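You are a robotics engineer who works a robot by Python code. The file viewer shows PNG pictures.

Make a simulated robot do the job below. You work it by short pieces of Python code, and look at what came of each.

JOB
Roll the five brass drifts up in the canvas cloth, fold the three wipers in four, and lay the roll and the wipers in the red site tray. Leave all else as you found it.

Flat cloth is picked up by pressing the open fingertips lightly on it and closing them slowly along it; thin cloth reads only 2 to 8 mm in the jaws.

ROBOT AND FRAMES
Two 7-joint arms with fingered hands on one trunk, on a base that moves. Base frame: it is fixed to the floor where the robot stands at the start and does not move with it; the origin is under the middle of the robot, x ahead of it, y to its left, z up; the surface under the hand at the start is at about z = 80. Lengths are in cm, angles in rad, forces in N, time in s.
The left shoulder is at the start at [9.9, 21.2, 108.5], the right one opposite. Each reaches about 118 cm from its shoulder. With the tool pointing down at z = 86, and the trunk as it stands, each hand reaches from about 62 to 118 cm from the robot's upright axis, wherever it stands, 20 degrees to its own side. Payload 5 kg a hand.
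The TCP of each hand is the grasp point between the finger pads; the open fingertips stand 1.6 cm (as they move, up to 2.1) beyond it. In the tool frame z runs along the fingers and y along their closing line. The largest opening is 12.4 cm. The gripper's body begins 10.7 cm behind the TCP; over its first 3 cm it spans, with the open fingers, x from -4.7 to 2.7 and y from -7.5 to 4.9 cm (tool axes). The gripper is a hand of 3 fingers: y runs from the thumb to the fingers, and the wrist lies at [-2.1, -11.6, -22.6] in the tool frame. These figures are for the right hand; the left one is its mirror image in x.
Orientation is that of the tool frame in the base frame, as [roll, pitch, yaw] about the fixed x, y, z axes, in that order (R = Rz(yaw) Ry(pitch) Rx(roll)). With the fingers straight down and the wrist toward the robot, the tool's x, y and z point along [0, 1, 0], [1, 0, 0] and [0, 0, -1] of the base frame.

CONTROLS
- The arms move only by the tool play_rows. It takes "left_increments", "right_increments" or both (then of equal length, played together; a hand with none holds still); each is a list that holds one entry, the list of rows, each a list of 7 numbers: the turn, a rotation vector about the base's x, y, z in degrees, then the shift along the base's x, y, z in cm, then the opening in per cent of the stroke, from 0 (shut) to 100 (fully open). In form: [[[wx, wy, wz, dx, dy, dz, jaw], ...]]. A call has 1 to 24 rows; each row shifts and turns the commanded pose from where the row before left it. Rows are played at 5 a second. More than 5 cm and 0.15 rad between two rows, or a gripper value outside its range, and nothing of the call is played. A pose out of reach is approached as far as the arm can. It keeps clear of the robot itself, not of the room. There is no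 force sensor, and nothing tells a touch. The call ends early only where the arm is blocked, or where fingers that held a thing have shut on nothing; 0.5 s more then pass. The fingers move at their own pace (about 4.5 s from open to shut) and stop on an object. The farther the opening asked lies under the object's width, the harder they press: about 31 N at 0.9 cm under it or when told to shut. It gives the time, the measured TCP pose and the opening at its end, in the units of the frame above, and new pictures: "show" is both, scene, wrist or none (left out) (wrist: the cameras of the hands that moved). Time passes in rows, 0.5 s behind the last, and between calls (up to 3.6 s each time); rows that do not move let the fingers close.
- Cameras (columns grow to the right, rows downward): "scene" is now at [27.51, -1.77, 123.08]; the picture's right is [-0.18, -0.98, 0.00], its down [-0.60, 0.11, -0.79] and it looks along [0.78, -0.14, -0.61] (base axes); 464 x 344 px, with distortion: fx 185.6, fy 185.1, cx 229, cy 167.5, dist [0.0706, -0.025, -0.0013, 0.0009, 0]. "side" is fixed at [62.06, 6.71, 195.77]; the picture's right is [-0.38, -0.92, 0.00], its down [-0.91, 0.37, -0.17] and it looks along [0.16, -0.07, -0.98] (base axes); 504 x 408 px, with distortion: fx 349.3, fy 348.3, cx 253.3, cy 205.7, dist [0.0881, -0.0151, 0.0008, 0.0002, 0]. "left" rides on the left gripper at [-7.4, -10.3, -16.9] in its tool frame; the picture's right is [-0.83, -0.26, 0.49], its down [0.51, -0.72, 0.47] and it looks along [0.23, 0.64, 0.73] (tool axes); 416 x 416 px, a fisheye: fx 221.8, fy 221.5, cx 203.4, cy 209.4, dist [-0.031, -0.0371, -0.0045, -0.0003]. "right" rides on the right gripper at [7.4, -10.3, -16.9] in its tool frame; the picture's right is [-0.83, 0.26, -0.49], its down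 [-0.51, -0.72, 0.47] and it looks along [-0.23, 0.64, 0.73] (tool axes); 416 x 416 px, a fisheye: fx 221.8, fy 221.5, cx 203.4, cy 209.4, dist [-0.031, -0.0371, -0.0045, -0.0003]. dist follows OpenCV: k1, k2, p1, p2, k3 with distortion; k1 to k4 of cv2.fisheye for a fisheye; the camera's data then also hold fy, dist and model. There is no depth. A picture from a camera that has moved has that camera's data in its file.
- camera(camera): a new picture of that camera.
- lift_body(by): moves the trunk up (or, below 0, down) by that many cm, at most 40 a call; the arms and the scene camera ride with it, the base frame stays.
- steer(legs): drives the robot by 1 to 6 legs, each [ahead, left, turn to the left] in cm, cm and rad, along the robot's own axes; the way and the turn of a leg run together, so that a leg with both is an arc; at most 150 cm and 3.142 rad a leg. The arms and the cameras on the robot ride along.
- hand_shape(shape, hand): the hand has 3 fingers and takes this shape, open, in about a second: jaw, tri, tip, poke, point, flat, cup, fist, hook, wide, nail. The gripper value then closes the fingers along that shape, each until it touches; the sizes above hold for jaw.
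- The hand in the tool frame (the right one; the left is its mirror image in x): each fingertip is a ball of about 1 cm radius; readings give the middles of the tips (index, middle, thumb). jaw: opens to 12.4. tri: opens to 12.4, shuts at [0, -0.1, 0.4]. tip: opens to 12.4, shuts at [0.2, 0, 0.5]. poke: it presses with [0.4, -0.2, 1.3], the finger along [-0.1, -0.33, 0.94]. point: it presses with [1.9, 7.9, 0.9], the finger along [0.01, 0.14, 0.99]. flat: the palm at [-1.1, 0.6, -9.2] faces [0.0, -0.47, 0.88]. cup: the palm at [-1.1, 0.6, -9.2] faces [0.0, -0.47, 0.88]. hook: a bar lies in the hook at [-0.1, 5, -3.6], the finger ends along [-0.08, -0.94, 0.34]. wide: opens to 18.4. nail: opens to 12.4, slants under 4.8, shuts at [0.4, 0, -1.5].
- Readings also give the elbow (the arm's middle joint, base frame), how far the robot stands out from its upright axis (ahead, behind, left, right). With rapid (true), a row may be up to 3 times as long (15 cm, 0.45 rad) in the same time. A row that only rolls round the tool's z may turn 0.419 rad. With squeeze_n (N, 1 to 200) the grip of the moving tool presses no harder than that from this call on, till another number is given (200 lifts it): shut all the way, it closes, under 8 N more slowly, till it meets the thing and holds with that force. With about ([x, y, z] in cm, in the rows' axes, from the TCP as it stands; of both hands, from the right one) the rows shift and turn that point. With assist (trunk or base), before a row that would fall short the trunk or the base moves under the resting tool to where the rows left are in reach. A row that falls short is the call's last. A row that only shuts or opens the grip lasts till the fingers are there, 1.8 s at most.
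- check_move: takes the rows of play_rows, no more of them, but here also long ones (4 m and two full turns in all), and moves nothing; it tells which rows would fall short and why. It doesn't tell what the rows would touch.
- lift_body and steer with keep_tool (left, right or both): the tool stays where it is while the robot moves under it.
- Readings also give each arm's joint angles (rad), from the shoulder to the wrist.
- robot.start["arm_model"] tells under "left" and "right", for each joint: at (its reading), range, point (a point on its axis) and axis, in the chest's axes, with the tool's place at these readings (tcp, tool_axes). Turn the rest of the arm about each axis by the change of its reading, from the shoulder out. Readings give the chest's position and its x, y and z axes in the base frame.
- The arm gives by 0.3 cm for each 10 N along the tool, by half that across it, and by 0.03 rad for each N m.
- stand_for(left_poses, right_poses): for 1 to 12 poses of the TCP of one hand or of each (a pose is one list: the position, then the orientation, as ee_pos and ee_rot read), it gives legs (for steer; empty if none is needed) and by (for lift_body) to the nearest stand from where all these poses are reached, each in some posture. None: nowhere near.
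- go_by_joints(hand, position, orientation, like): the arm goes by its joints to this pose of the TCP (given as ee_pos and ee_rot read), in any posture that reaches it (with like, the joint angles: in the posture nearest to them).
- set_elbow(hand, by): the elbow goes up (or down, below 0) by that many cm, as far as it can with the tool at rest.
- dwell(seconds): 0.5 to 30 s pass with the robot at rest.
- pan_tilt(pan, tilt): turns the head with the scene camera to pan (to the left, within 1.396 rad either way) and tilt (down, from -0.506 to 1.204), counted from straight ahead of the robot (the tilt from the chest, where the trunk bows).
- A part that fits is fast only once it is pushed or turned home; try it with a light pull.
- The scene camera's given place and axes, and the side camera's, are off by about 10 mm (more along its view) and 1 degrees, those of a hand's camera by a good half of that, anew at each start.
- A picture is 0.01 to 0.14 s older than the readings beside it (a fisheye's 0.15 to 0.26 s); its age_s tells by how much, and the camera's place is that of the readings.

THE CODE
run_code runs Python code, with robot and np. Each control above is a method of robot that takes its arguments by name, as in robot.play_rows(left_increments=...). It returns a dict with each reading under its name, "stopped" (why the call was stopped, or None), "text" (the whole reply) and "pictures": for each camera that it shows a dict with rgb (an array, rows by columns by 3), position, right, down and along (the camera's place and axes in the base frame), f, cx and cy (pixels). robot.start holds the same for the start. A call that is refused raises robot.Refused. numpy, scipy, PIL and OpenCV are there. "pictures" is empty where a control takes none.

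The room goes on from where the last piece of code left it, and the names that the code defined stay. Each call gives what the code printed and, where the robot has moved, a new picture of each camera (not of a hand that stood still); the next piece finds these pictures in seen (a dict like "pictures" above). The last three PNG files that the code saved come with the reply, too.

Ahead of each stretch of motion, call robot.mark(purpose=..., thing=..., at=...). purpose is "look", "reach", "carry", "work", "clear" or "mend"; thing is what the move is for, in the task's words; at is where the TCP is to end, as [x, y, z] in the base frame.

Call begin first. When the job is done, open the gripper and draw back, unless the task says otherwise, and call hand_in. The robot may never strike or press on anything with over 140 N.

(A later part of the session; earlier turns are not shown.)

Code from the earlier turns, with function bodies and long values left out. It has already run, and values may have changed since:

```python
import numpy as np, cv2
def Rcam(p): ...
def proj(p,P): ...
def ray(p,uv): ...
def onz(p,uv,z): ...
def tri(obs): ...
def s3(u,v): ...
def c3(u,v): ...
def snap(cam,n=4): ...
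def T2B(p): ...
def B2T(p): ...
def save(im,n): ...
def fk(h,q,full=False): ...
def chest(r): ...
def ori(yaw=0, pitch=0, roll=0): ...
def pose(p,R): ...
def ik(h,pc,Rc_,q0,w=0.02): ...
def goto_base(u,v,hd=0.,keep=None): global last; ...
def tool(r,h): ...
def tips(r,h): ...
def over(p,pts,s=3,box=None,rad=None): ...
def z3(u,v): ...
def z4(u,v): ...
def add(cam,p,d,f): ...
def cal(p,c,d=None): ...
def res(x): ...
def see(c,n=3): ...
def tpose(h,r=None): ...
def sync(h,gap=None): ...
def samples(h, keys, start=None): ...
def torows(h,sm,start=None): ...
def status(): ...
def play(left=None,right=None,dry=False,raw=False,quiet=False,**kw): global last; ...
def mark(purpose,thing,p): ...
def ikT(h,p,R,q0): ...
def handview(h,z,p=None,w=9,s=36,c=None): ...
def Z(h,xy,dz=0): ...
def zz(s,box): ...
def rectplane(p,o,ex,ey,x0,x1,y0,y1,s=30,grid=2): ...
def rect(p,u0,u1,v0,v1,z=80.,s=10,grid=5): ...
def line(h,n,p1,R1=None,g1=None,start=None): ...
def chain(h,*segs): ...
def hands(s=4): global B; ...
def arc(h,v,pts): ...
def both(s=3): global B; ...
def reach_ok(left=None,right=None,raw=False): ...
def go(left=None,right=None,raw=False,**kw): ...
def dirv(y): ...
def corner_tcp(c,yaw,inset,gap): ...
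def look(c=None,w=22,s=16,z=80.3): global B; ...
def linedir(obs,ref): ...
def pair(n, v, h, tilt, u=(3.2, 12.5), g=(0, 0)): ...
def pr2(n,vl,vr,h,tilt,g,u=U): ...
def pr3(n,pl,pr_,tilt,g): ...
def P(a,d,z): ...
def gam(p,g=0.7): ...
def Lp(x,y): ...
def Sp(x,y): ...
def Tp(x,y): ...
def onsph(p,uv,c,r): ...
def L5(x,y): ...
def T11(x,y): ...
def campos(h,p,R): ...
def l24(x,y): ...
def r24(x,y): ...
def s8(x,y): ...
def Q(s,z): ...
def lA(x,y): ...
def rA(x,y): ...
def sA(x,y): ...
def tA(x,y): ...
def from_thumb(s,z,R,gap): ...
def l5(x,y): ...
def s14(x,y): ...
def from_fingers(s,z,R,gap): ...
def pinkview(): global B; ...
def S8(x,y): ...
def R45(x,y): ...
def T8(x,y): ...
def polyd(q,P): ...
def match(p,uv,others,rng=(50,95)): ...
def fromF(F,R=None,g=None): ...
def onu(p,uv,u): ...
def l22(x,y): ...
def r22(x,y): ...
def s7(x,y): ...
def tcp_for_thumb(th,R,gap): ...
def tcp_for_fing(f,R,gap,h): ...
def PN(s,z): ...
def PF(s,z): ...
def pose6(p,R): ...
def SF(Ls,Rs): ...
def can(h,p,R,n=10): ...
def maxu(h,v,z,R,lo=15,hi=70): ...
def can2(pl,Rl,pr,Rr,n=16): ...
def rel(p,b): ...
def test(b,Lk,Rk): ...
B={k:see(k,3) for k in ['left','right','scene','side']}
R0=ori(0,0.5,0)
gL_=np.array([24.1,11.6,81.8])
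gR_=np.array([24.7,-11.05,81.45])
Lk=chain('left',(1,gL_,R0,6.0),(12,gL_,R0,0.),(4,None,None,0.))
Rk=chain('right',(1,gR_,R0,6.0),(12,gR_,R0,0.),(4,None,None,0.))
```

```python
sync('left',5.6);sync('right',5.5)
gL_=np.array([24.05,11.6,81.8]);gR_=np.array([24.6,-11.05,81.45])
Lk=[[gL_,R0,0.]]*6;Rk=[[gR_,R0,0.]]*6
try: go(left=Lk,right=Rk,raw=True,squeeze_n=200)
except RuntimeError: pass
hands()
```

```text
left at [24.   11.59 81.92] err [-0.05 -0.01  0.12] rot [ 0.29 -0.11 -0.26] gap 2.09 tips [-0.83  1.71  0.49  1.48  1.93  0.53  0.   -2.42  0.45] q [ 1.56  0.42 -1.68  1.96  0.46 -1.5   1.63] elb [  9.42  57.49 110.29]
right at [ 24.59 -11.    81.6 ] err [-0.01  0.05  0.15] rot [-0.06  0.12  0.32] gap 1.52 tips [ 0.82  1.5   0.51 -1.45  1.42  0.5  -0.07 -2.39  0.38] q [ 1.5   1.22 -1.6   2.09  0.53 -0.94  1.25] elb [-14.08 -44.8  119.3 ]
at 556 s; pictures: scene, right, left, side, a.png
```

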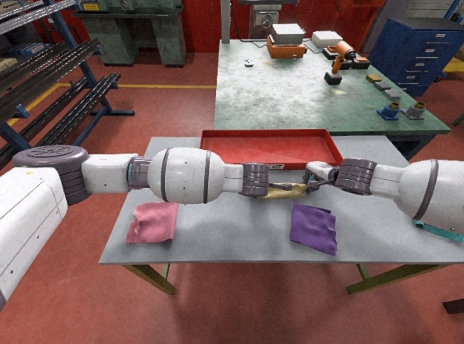

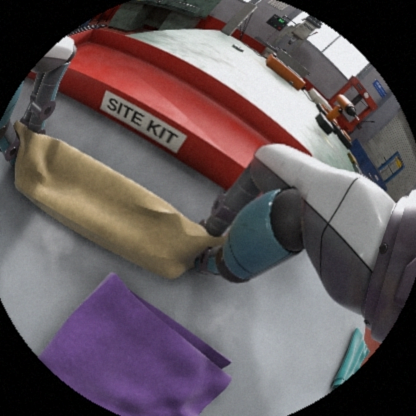

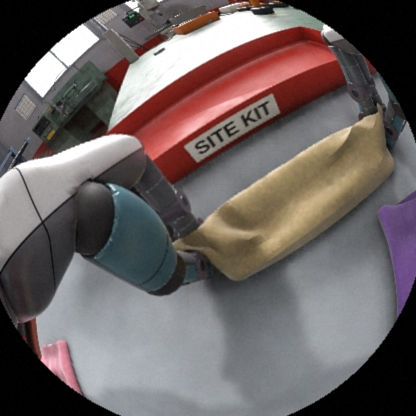

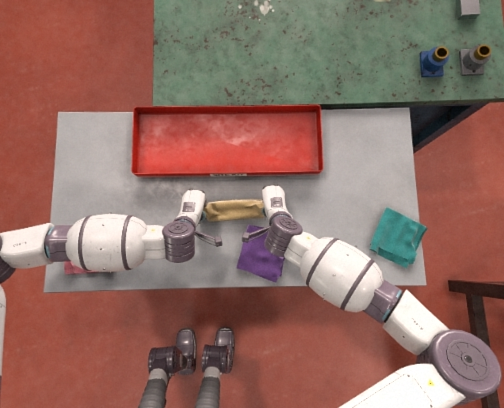

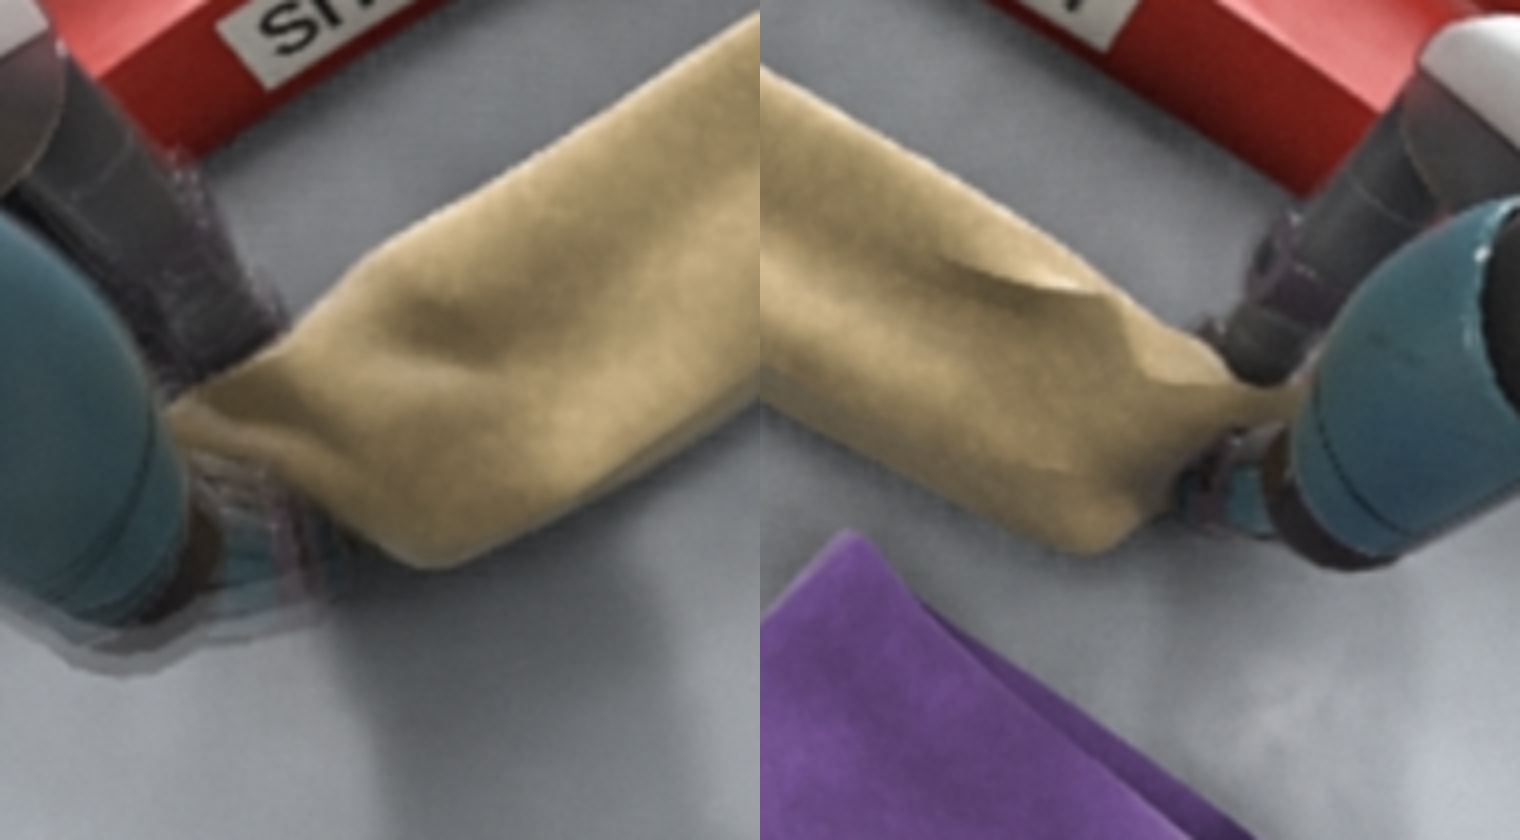

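```python
try: go(left=[[gL_,R0,0.]]*2,right=[[gR_,R0,0.]]*2,raw=True)
except RuntimeError: pass
hands()
```

```text
left at [24.02 11.61 81.91] err [-0.03  0.01  0.11] rot [ 0.29 -0.28 -0.14] gap 0.0 tips [-0.97  0.6   0.58  1.54  0.04  0.17  0.05 -1.24  0.41] q [ 1.56  0.42 -1.68  1.96  0.46 -1.5   1.64] elb [  9.42  57.49 110.29]
right at [ 24.61 -10.92  81.61] err [0.01 0.13 0.16] rot [ 0.11 -0.11  0.2 ] gap 0.0 tips [ 1.    0.49  0.6  -1.66 -0.03  0.44 -0.2  -0.98  0.39] q [ 1.5   1.22 -1.6   2.09  0.52 -0.94  1.26] elb [-14.08 -44.8  119.3 ]
at 559 s; pictures: scene, side, a.png
```

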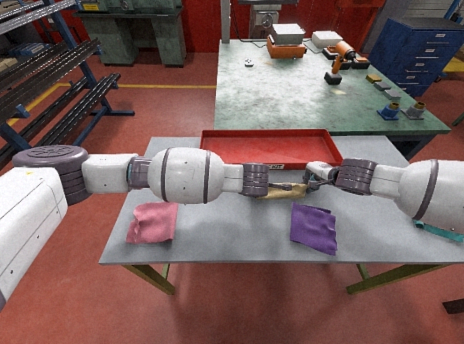

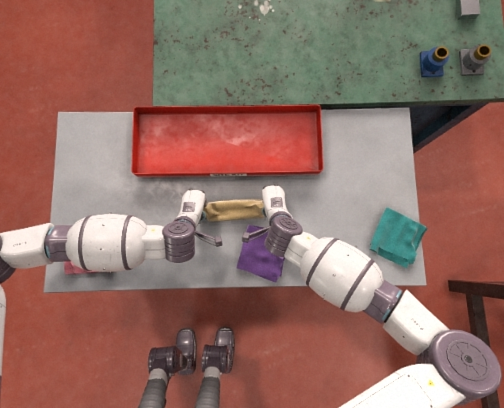

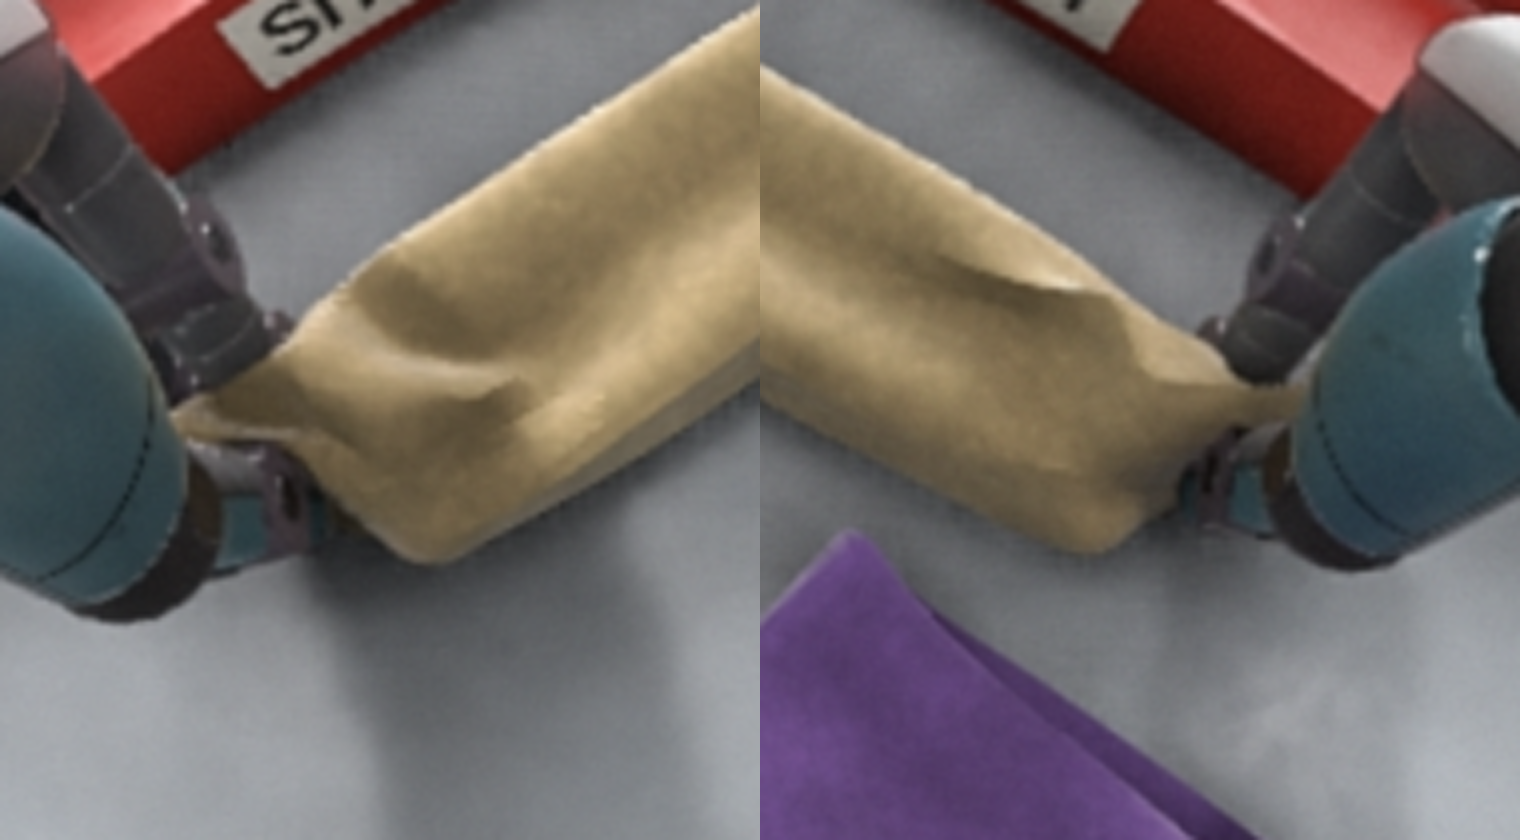

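```python
Lk=[(8,np.array([24.2,11.3,85.9]),R0,0.)];Rk=[(8,np.array([24.6,-10.7,85.6]),R0,0.)]
try: go(left=Lk,right=Rk)
except RuntimeError: pass
B={c:see(c) for c in ['left','right']}
save(np.hstack([over(B['left'],[],3.5,(150,80,416,320)),over(B['right'],[],3.5,(0,80,266,320))]),'a.png')
```

```text
left at [24.22 11.22 85.84] err [ 0.02 -0.08 -0.06] rot [-0.   -0.16 -0.2 ] gap 0.0 tips [-0.98  0.7   0.61  1.54  0.04  0.17  0.05 -1.12  0.39] q [ 1.6   0.42 -1.64  2.    0.52 -1.54  1.62] elb [ 10.2   57.46 112.01]
right at [ 24.69 -10.65  85.53] err [ 0.09  0.05 -0.07] rot [-0.17 -0.22  0.26] gap 0.0 tips [ 1.    0.49  0.6  -1.66 -0.03  0.44 -0.2  -0.98  0.39] q [ 1.54  1.24 -1.57  2.14  0.59 -0.99  1.22] elb [-14.65 -45.23 120.52]
at 564 s; pictures: scene, right, left, side, a.png
```

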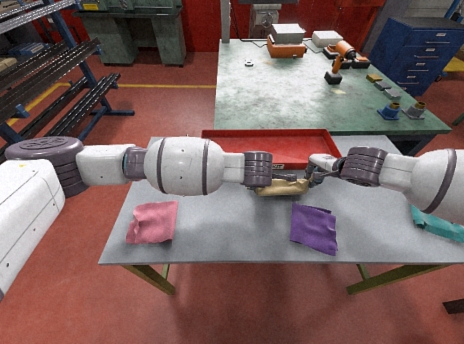

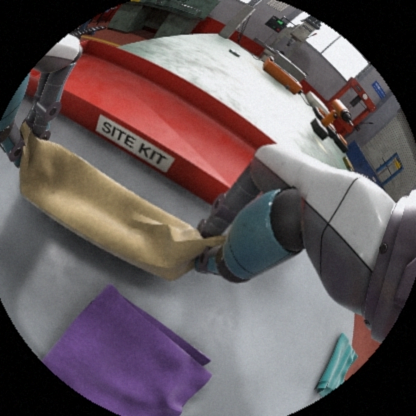

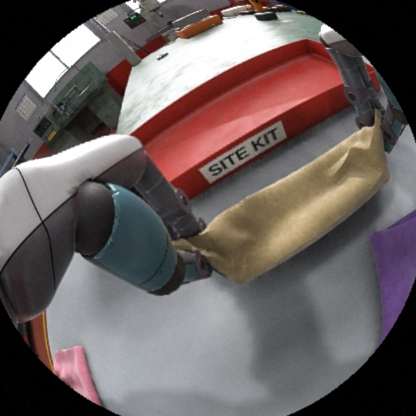

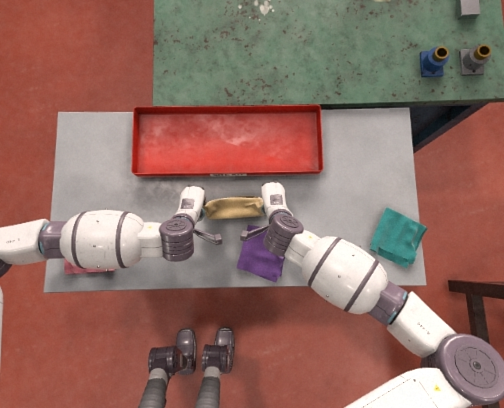

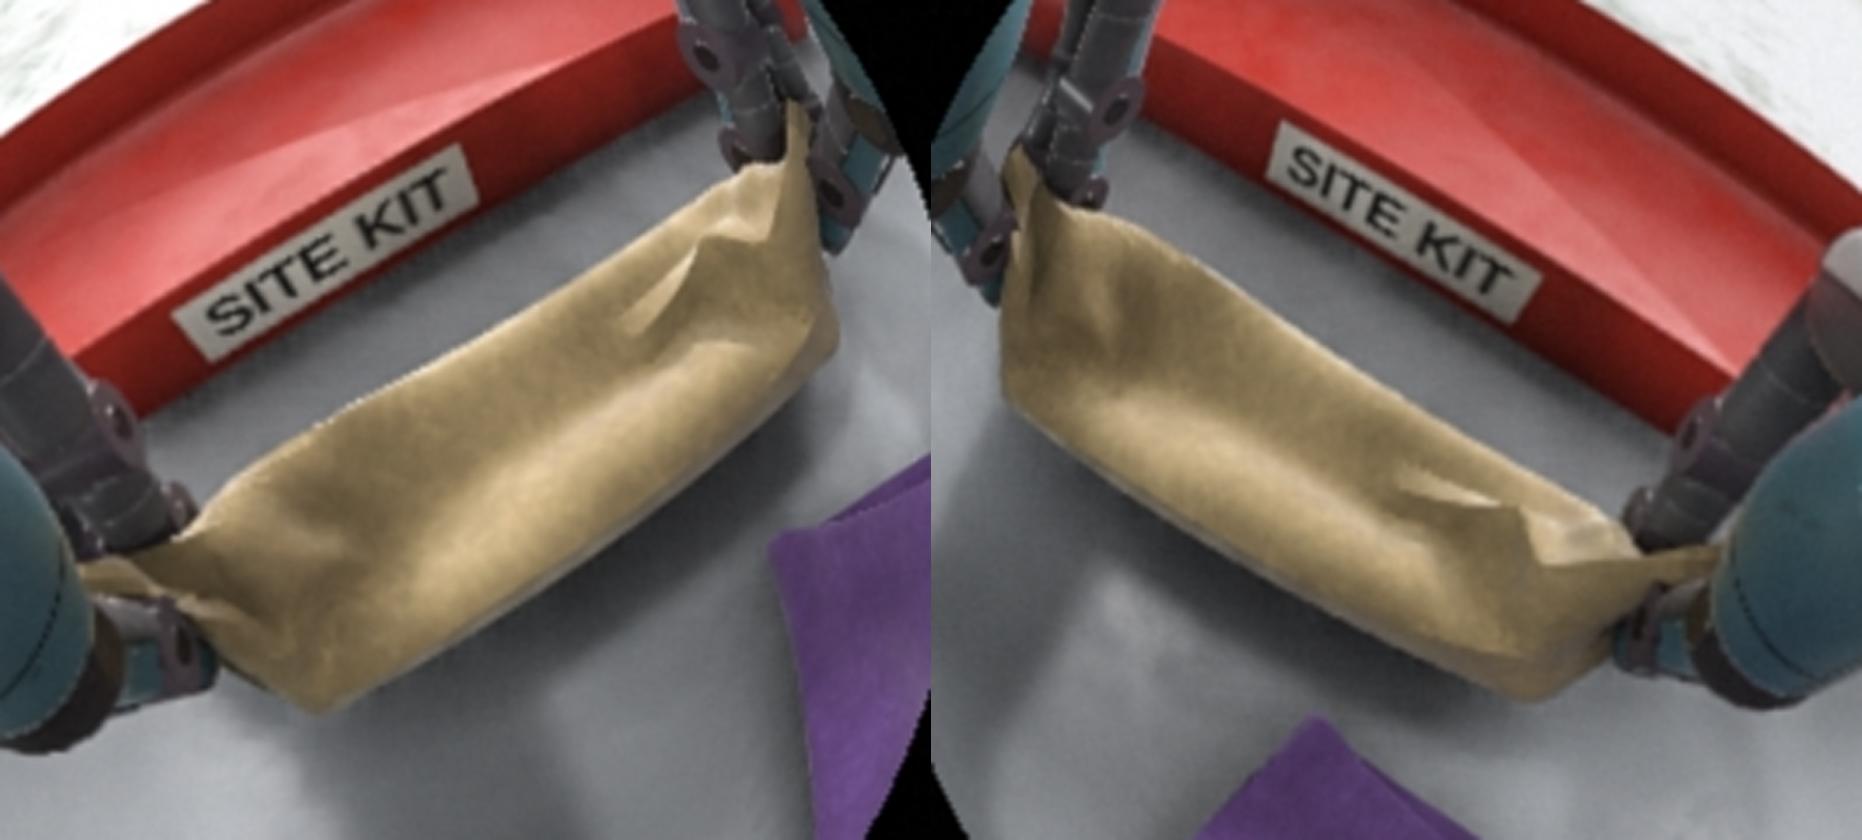

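```python
for a,b_ in [((241.4,284.3),(20.6,191.4)),((389.1,178.6),(172.6,280))]:
    X,res=tri([(B['left'],np.array([a])),(B['right'],np.array([b_]))]);print(B2T(X).round(1),res)
# tray label corners for the wall position in the hands' frame
for a,b_ in [((172/3.5+150,315/3.5+80),((1283-931)/3.5,122/3.5+80)),((460/3.5+150,145/3.5+80),((1540-931)/3.5,280/3.5+80))]:
    X,res=tri([(B['left'],np.array([a])),(B['right'],np.array([b_]))]);print('label',B2T(X).round(1),res)
save(np.vstack([rect(B['left'],30,44,-16,18,z=84.7,s=30,grid=2),rect(B['right'],30,44,-16,18,z=84.7,s=30,grid=2)]),'b.png')
```

```text
[20.7  8.8 83.4] [0.15 0.15]
[21.7 -9.1 82.8] [0.18 0.18]
label [35.4  8.4 84.1] [0.21 0.21]
label [35.2 -3.5 84.1] [0.27 0.27]
at 564 s; pictures: b.png
```

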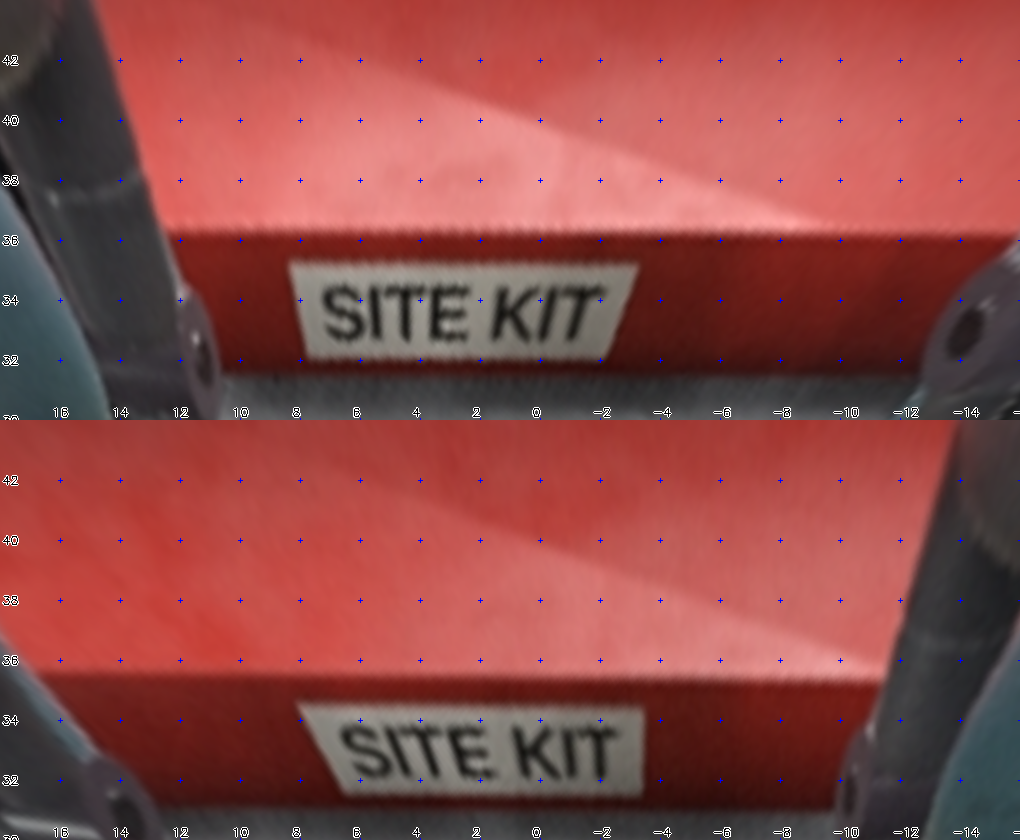

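```python
Lk=[(5,np.array([25.5,11.3,89.6]),R0,0.),(5,np.array([33,11.3,90.0]),ori(0,-6,0),0.),(6,np.array([40.5,11.3,89.3]),ori(0,-15,0),0.)]
Rk=[(5,np.array([25.7,-10.7,89.4]),R0,0.),(5,np.array([32.9,-10.7,89.9]),ori(0,-6,0),0.),(6,np.array([40.1,-10.7,89.1]),ori(0,-15,0),0.)]
go(left=Lk,right=Rk)
B={c:see(c) for c in ['left','right','side','scene']}
save(np.hstack([over(B['left'],[],3.5,(150,80,416,320)),over(B['right'],[],3.5,(0,80,266,320))]),'a.png')
save(rect(B['side'],30,52,-20,20,z=86.5,s=30,grid=2),'b.png')
```

```text
left at [40.54 11.23 89.13] err [ 0.04 -0.07 -0.17] rot [-0.11  0.1  -0.03] gap 0.0 tips [-0.98  0.7   0.61  1.54  0.04  0.17  0.05 -1.12  0.39] q [ 1.7   0.3  -1.49  1.44  0.96 -1.38  1.17] elb [ 13.25  51.87 116.3 ]
right at [ 40.2  -10.6   88.99] err [ 0.1   0.1  -0.11] rot [ 0.11 -0.18  0.09] gap 0.0 tips [ 1.    0.49  0.6  -1.66 -0.03  0.44 -0.2  -0.98  0.39] q [ 1.73  0.93 -1.54  1.61  1.15 -1.12  0.76] elb [ -1.36 -37.45 121.11]
at 572 s; pictures: scene, right, left, side, a.png, b.png
```

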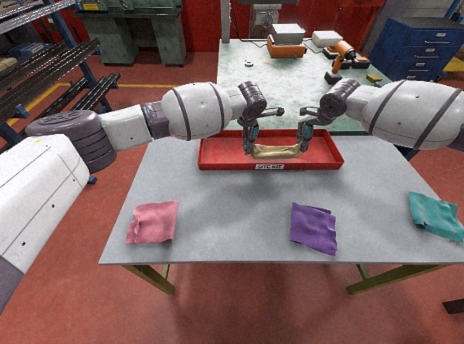

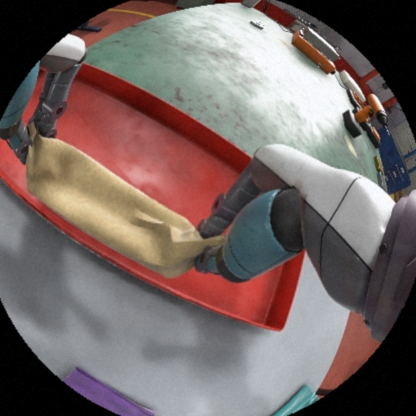

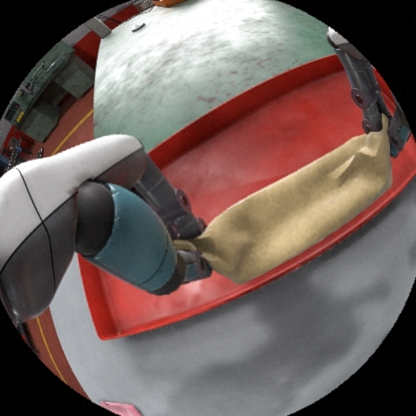

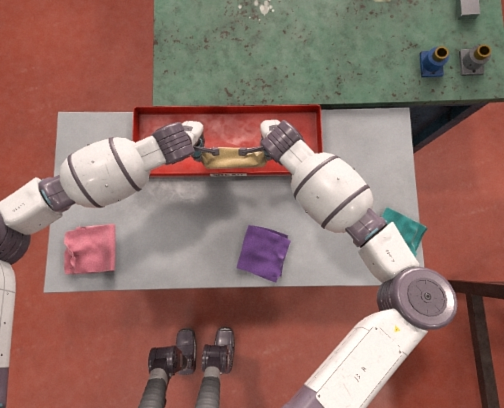

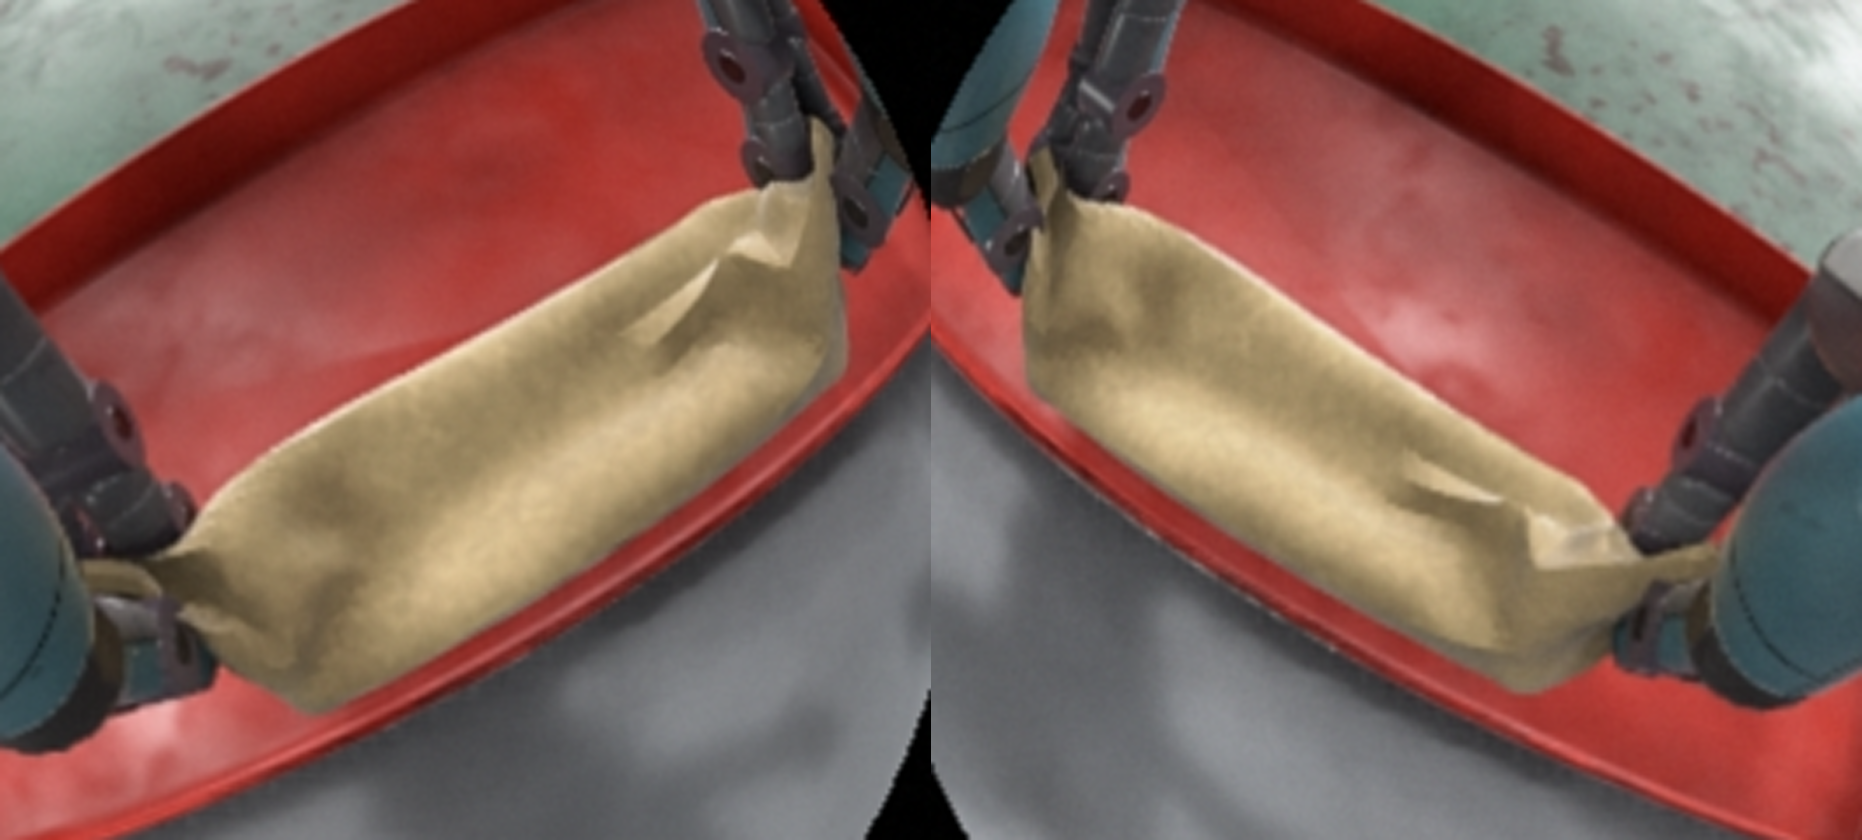

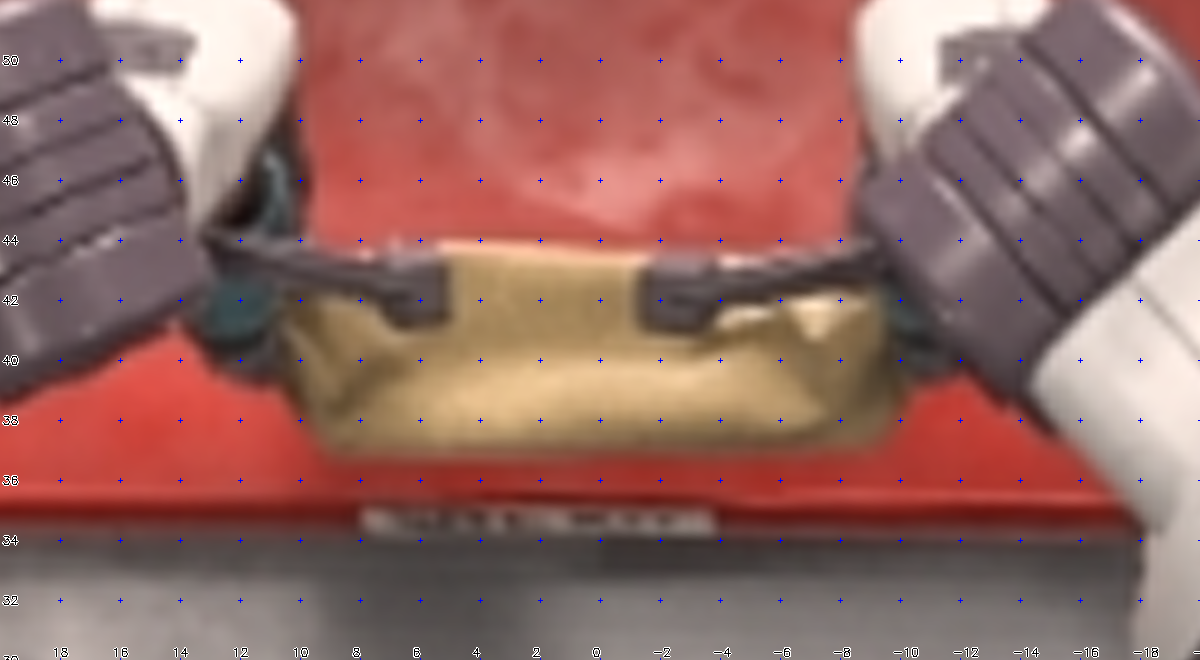

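```python
Rp=ori(0,-24,0)
go(left=[(10,np.array([40.9,11.3,82.9]),Rp,0.)],right=[(10,np.array([40.6,-10.7,82.6]),Rp,0.)])
B={c:see(c) for c in ['left','right','side','scene']}
save(np.hstack([over(B['left'],[],3.5,(150,80,416,320)),over(B['right'],[],3.5,(0,80,266,320))]),'d.png')
save(rect(B['side'],30,52,-20,20,z=82,s=30,grid=2),'e.png')
```

```text
left at [40.93 11.29 83.  ] err [ 0.03 -0.01  0.1 ] rot [ 0.06 -0.02  0.09] gap 0.0 tips [-0.98  0.7   0.61  1.54  0.04  0.17  0.05 -1.12  0.39] q [ 1.64  0.23 -1.49  1.23  1.07 -1.36  1.04] elb [ 13.11  48.59 113.6 ]
right at [ 40.64 -10.71  82.68] err [ 0.04 -0.01  0.08] rot [-0.   -0.19 -0.2 ] gap 0.0 tips [ 0.9   0.6   0.61 -1.76  0.    0.34 -0.2  -0.98  0.39] q [ 1.68  0.83 -1.56  1.41  1.27 -1.16  0.65] elb [  1.72 -34.03 118.6 ]
at 575 s; pictures: scene, right, left, side, d.png, e.png
```

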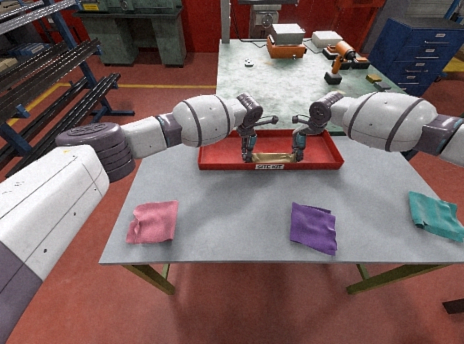

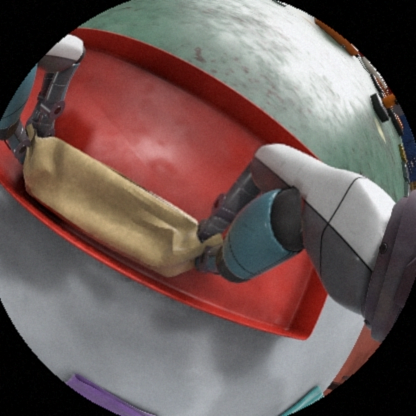

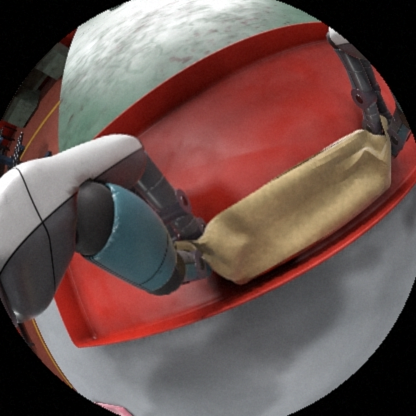

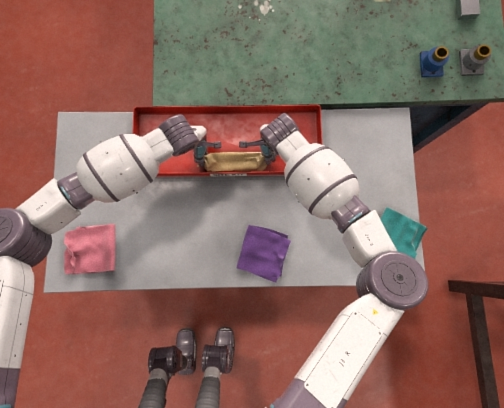

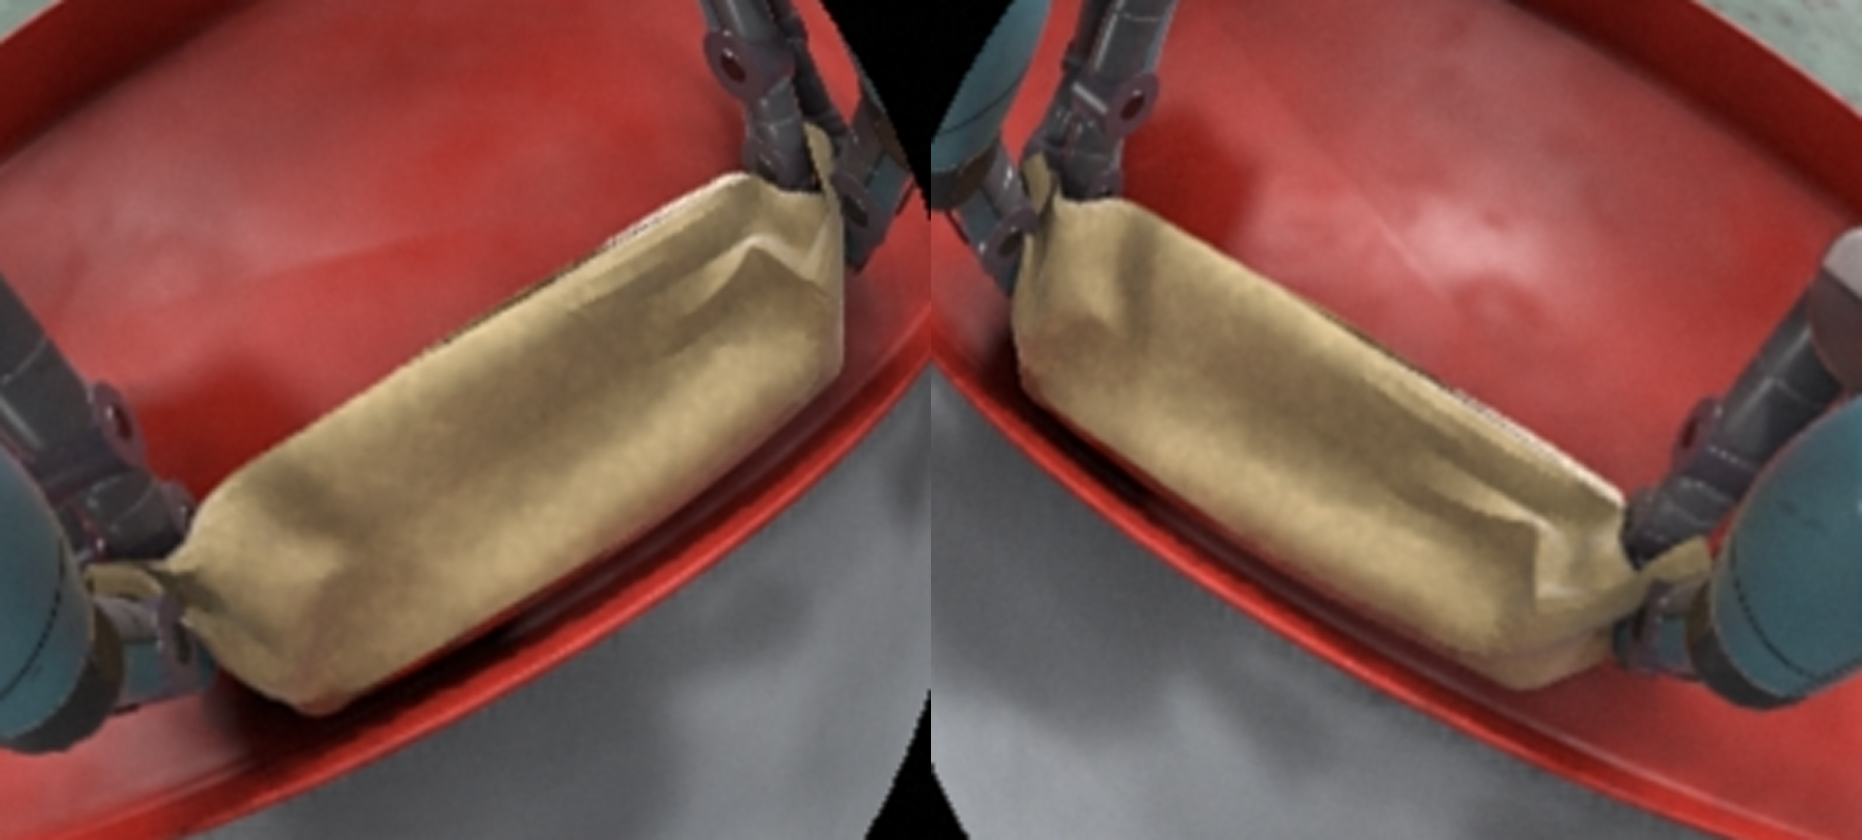

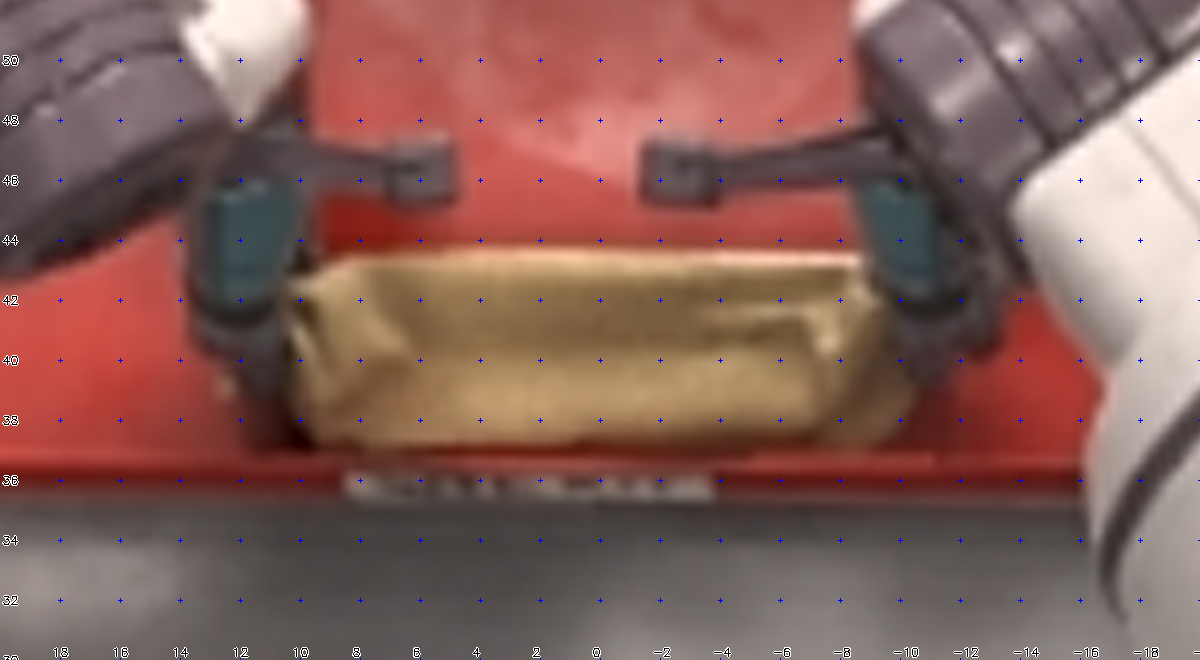

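```python
mark('clear','roll',(41.5,13,91))
Lk=[(6,np.array([41.2,11.6,83.7]),Rp,(3.6,)),(3,np.array([41.6,12.6,86.3]),Rp,3.8),(4,np.array([40.5,14.5,91.5]),ori(-5,-14,0),4.0)]
Rk=[(6,np.array([40.9,-11.0,83.4]),Rp,(3.6,)),(3,np.array([41.3,-12.0,86.0]),Rp,3.8),(4,np.array([40.5,-12.0,91.5]),ori(5,-14,0),4.0)]
go(left=Lk,right=Rk)
B={c:see(c,4) for c in ['left','right','side','scene']}
save(np.hstack([over(B['left'],[],3.5,(150,120,416,360)),over(B['right'],[],3.5,(0,120,266,360))]),'a.png')
save(np.hstack([rect(B['side'],30,52,-18,18,z=82,s=28,grid=2),rect(B['side'],0,22,34,58,z=80.8,s=28,grid=2)]),'b.png')
```

```text
left at [40.45 14.4  91.44] err [-0.05 -0.1  -0.06] rot [ 0.07  0.18 -0.18] gap 4.07 tips [-0.91  2.91  0.44  1.51  2.85  0.53  0.07 -3.12  0.3 ] q [ 1.72  0.37 -1.47  1.5   0.99 -1.36  1.07] elb [ 12.67  55.28 117.49]
right at [ 40.5  -11.94  91.46] err [-0.    0.06 -0.04] rot [ 0.18 -0.08  0.07] gap 4.05 tips [ 0.88  2.85  0.54 -1.54  2.84  0.54 -0.06 -3.22  0.34] q [ 1.75  0.96 -1.51  1.6   1.2  -1.11  0.63] elb [ -2.12 -38.28 122.  ]
at 579 s; pictures: scene, right, left, side, a.png, b.png
```

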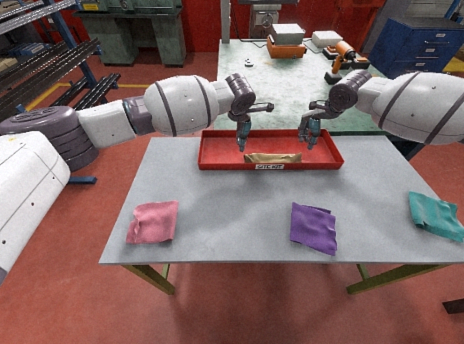

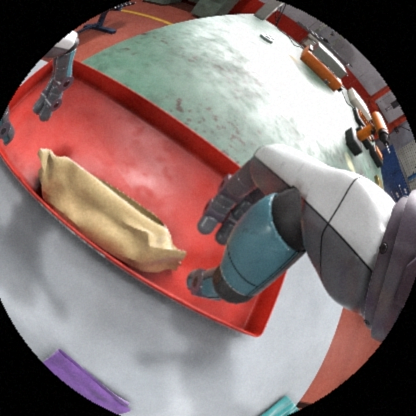

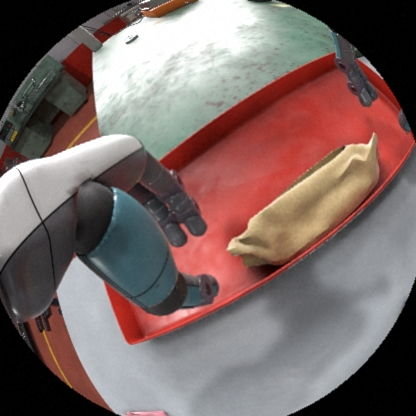

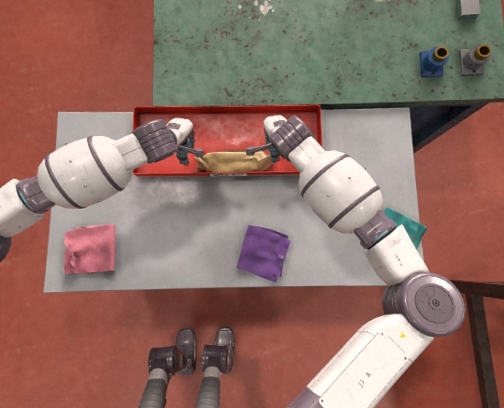

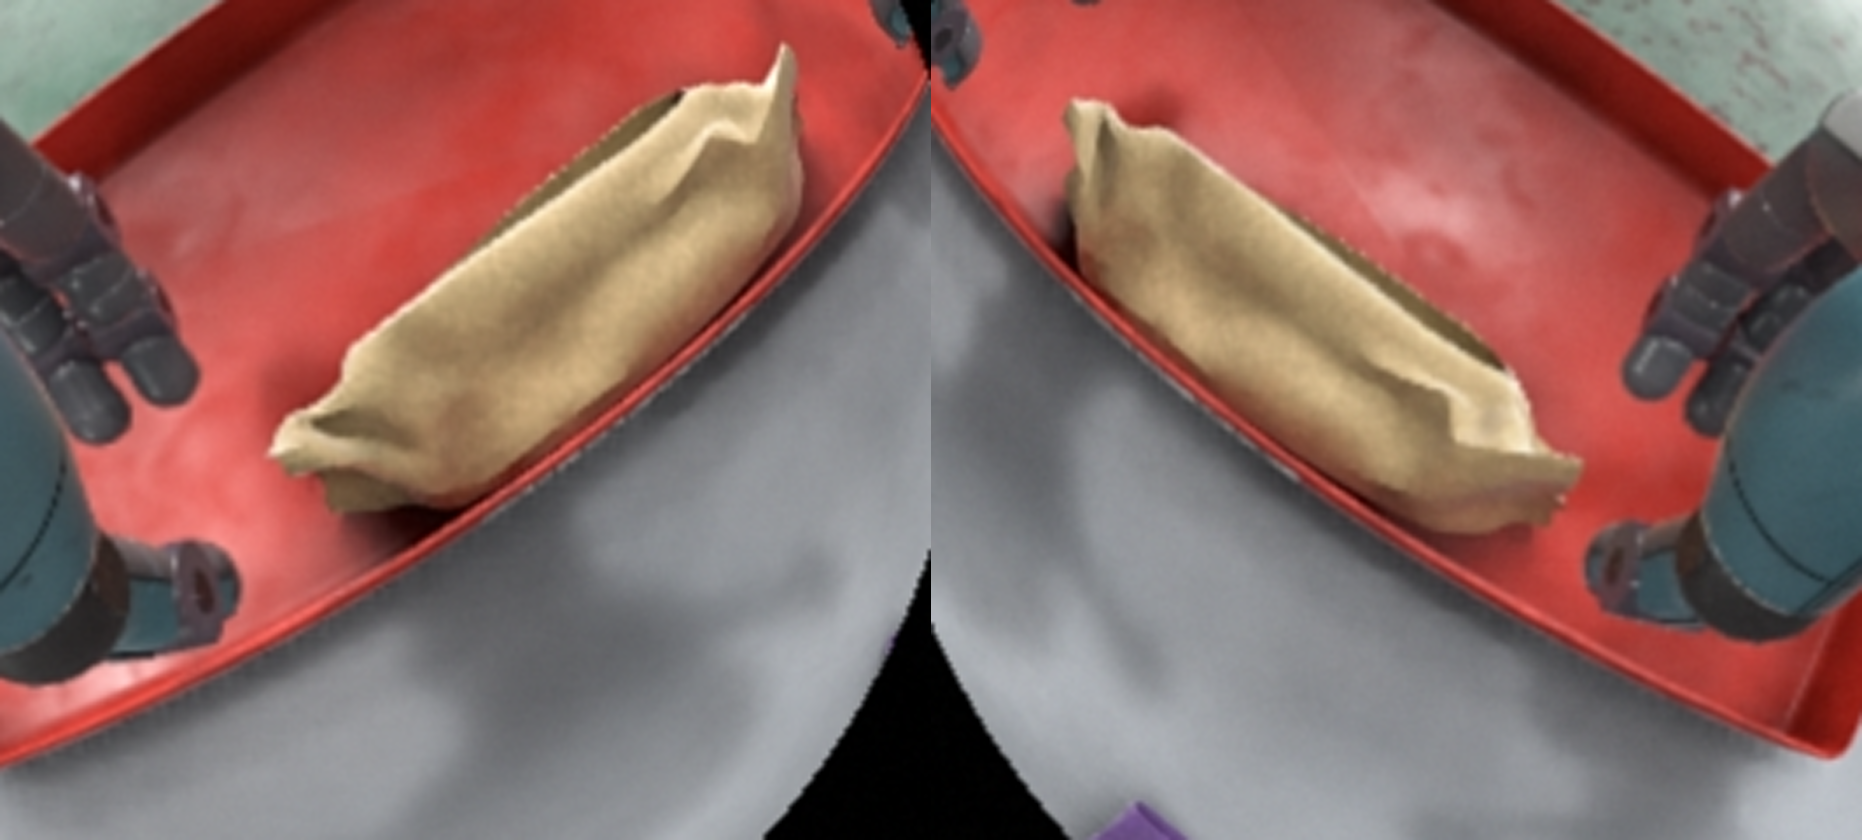

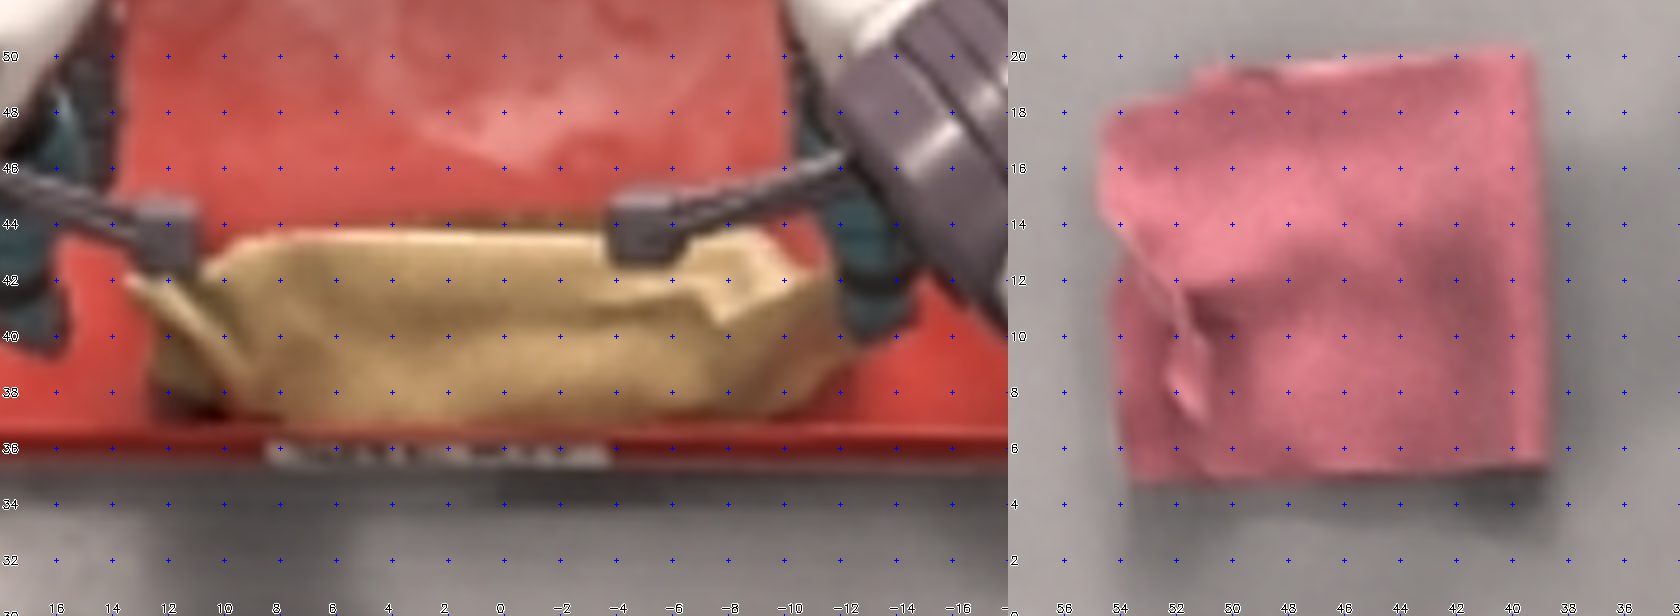

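```python
RL=ori(-87.5,-1,0);RR=ori(92.5,4,0)
g0=4.0
pL=np.array([7.8,38.8+2.0,81.6]);pR=np.array([17.0,39.2+2.0,81.2])
up=lambda p,z: np.array([p[0],p[1],z])
Lk=[(9,np.array([24,36,93]),ori(-48,-6,0),g0),(9,np.array([9,41.5,88.5]),ori(-85,-1,0),g0),(4,up(pL,84.6),RL,g0)]
Rk=[(9,np.array([31,9,93.5]),ori(55,-4,0),g0),(9,np.array([18.8,37,88.5]),ori(90,3,0),g0),(4,up(pR,84.3),RR,g0)]
print(reach_ok(left=Lk,right=Rk));play(left=Lk,right=Rk,dry=True)
Lk2=[(3,)+Lk[0][1:],(3,)+Lk[1][1:],(1,pL,RL),(2,np.array([8,44,97]),RL),(4,np.array([43,29,97]),ori(-90,0,0)),(2,np.array([43,29,91]),ori(-90,0,0)),(2,np.array([43,19,82]),ori(-90,0,0))]
Rk2=[(3,)+Rk[0][1:],(3,)+Rk[1][1:],(1,pR,RR),(2,np.array([17.2,44.4,97]),RR),(4,np.array([52.2,29,97]),ori(90,3,0)),(2,np.array([52.2,29,91]),ori(90,3,0)),(2,np.array([52.2,19,82]),ori(90,3,0))]
print(reach_ok(left=Lk2,right=Rk2))
```

```text
True
left 22 rows, max step 4.1 0.085
right 22 rows, max step 4.05 0.099
every row is in reach
left fingertips at the last pose, as now bent (base frame): [[78.8, 46.7, 84.0], [81.0, 45.9, 84.0], [81.6, 52.1, 84.3]]
right fingertips at the last pose, as now bent (base frame): [[89.5, 49.4, 84.0], [91.7, 48.6, 84.0], [88.5, 43.4, 83.8]]
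True
at 579 s; pictures: scene, side
```

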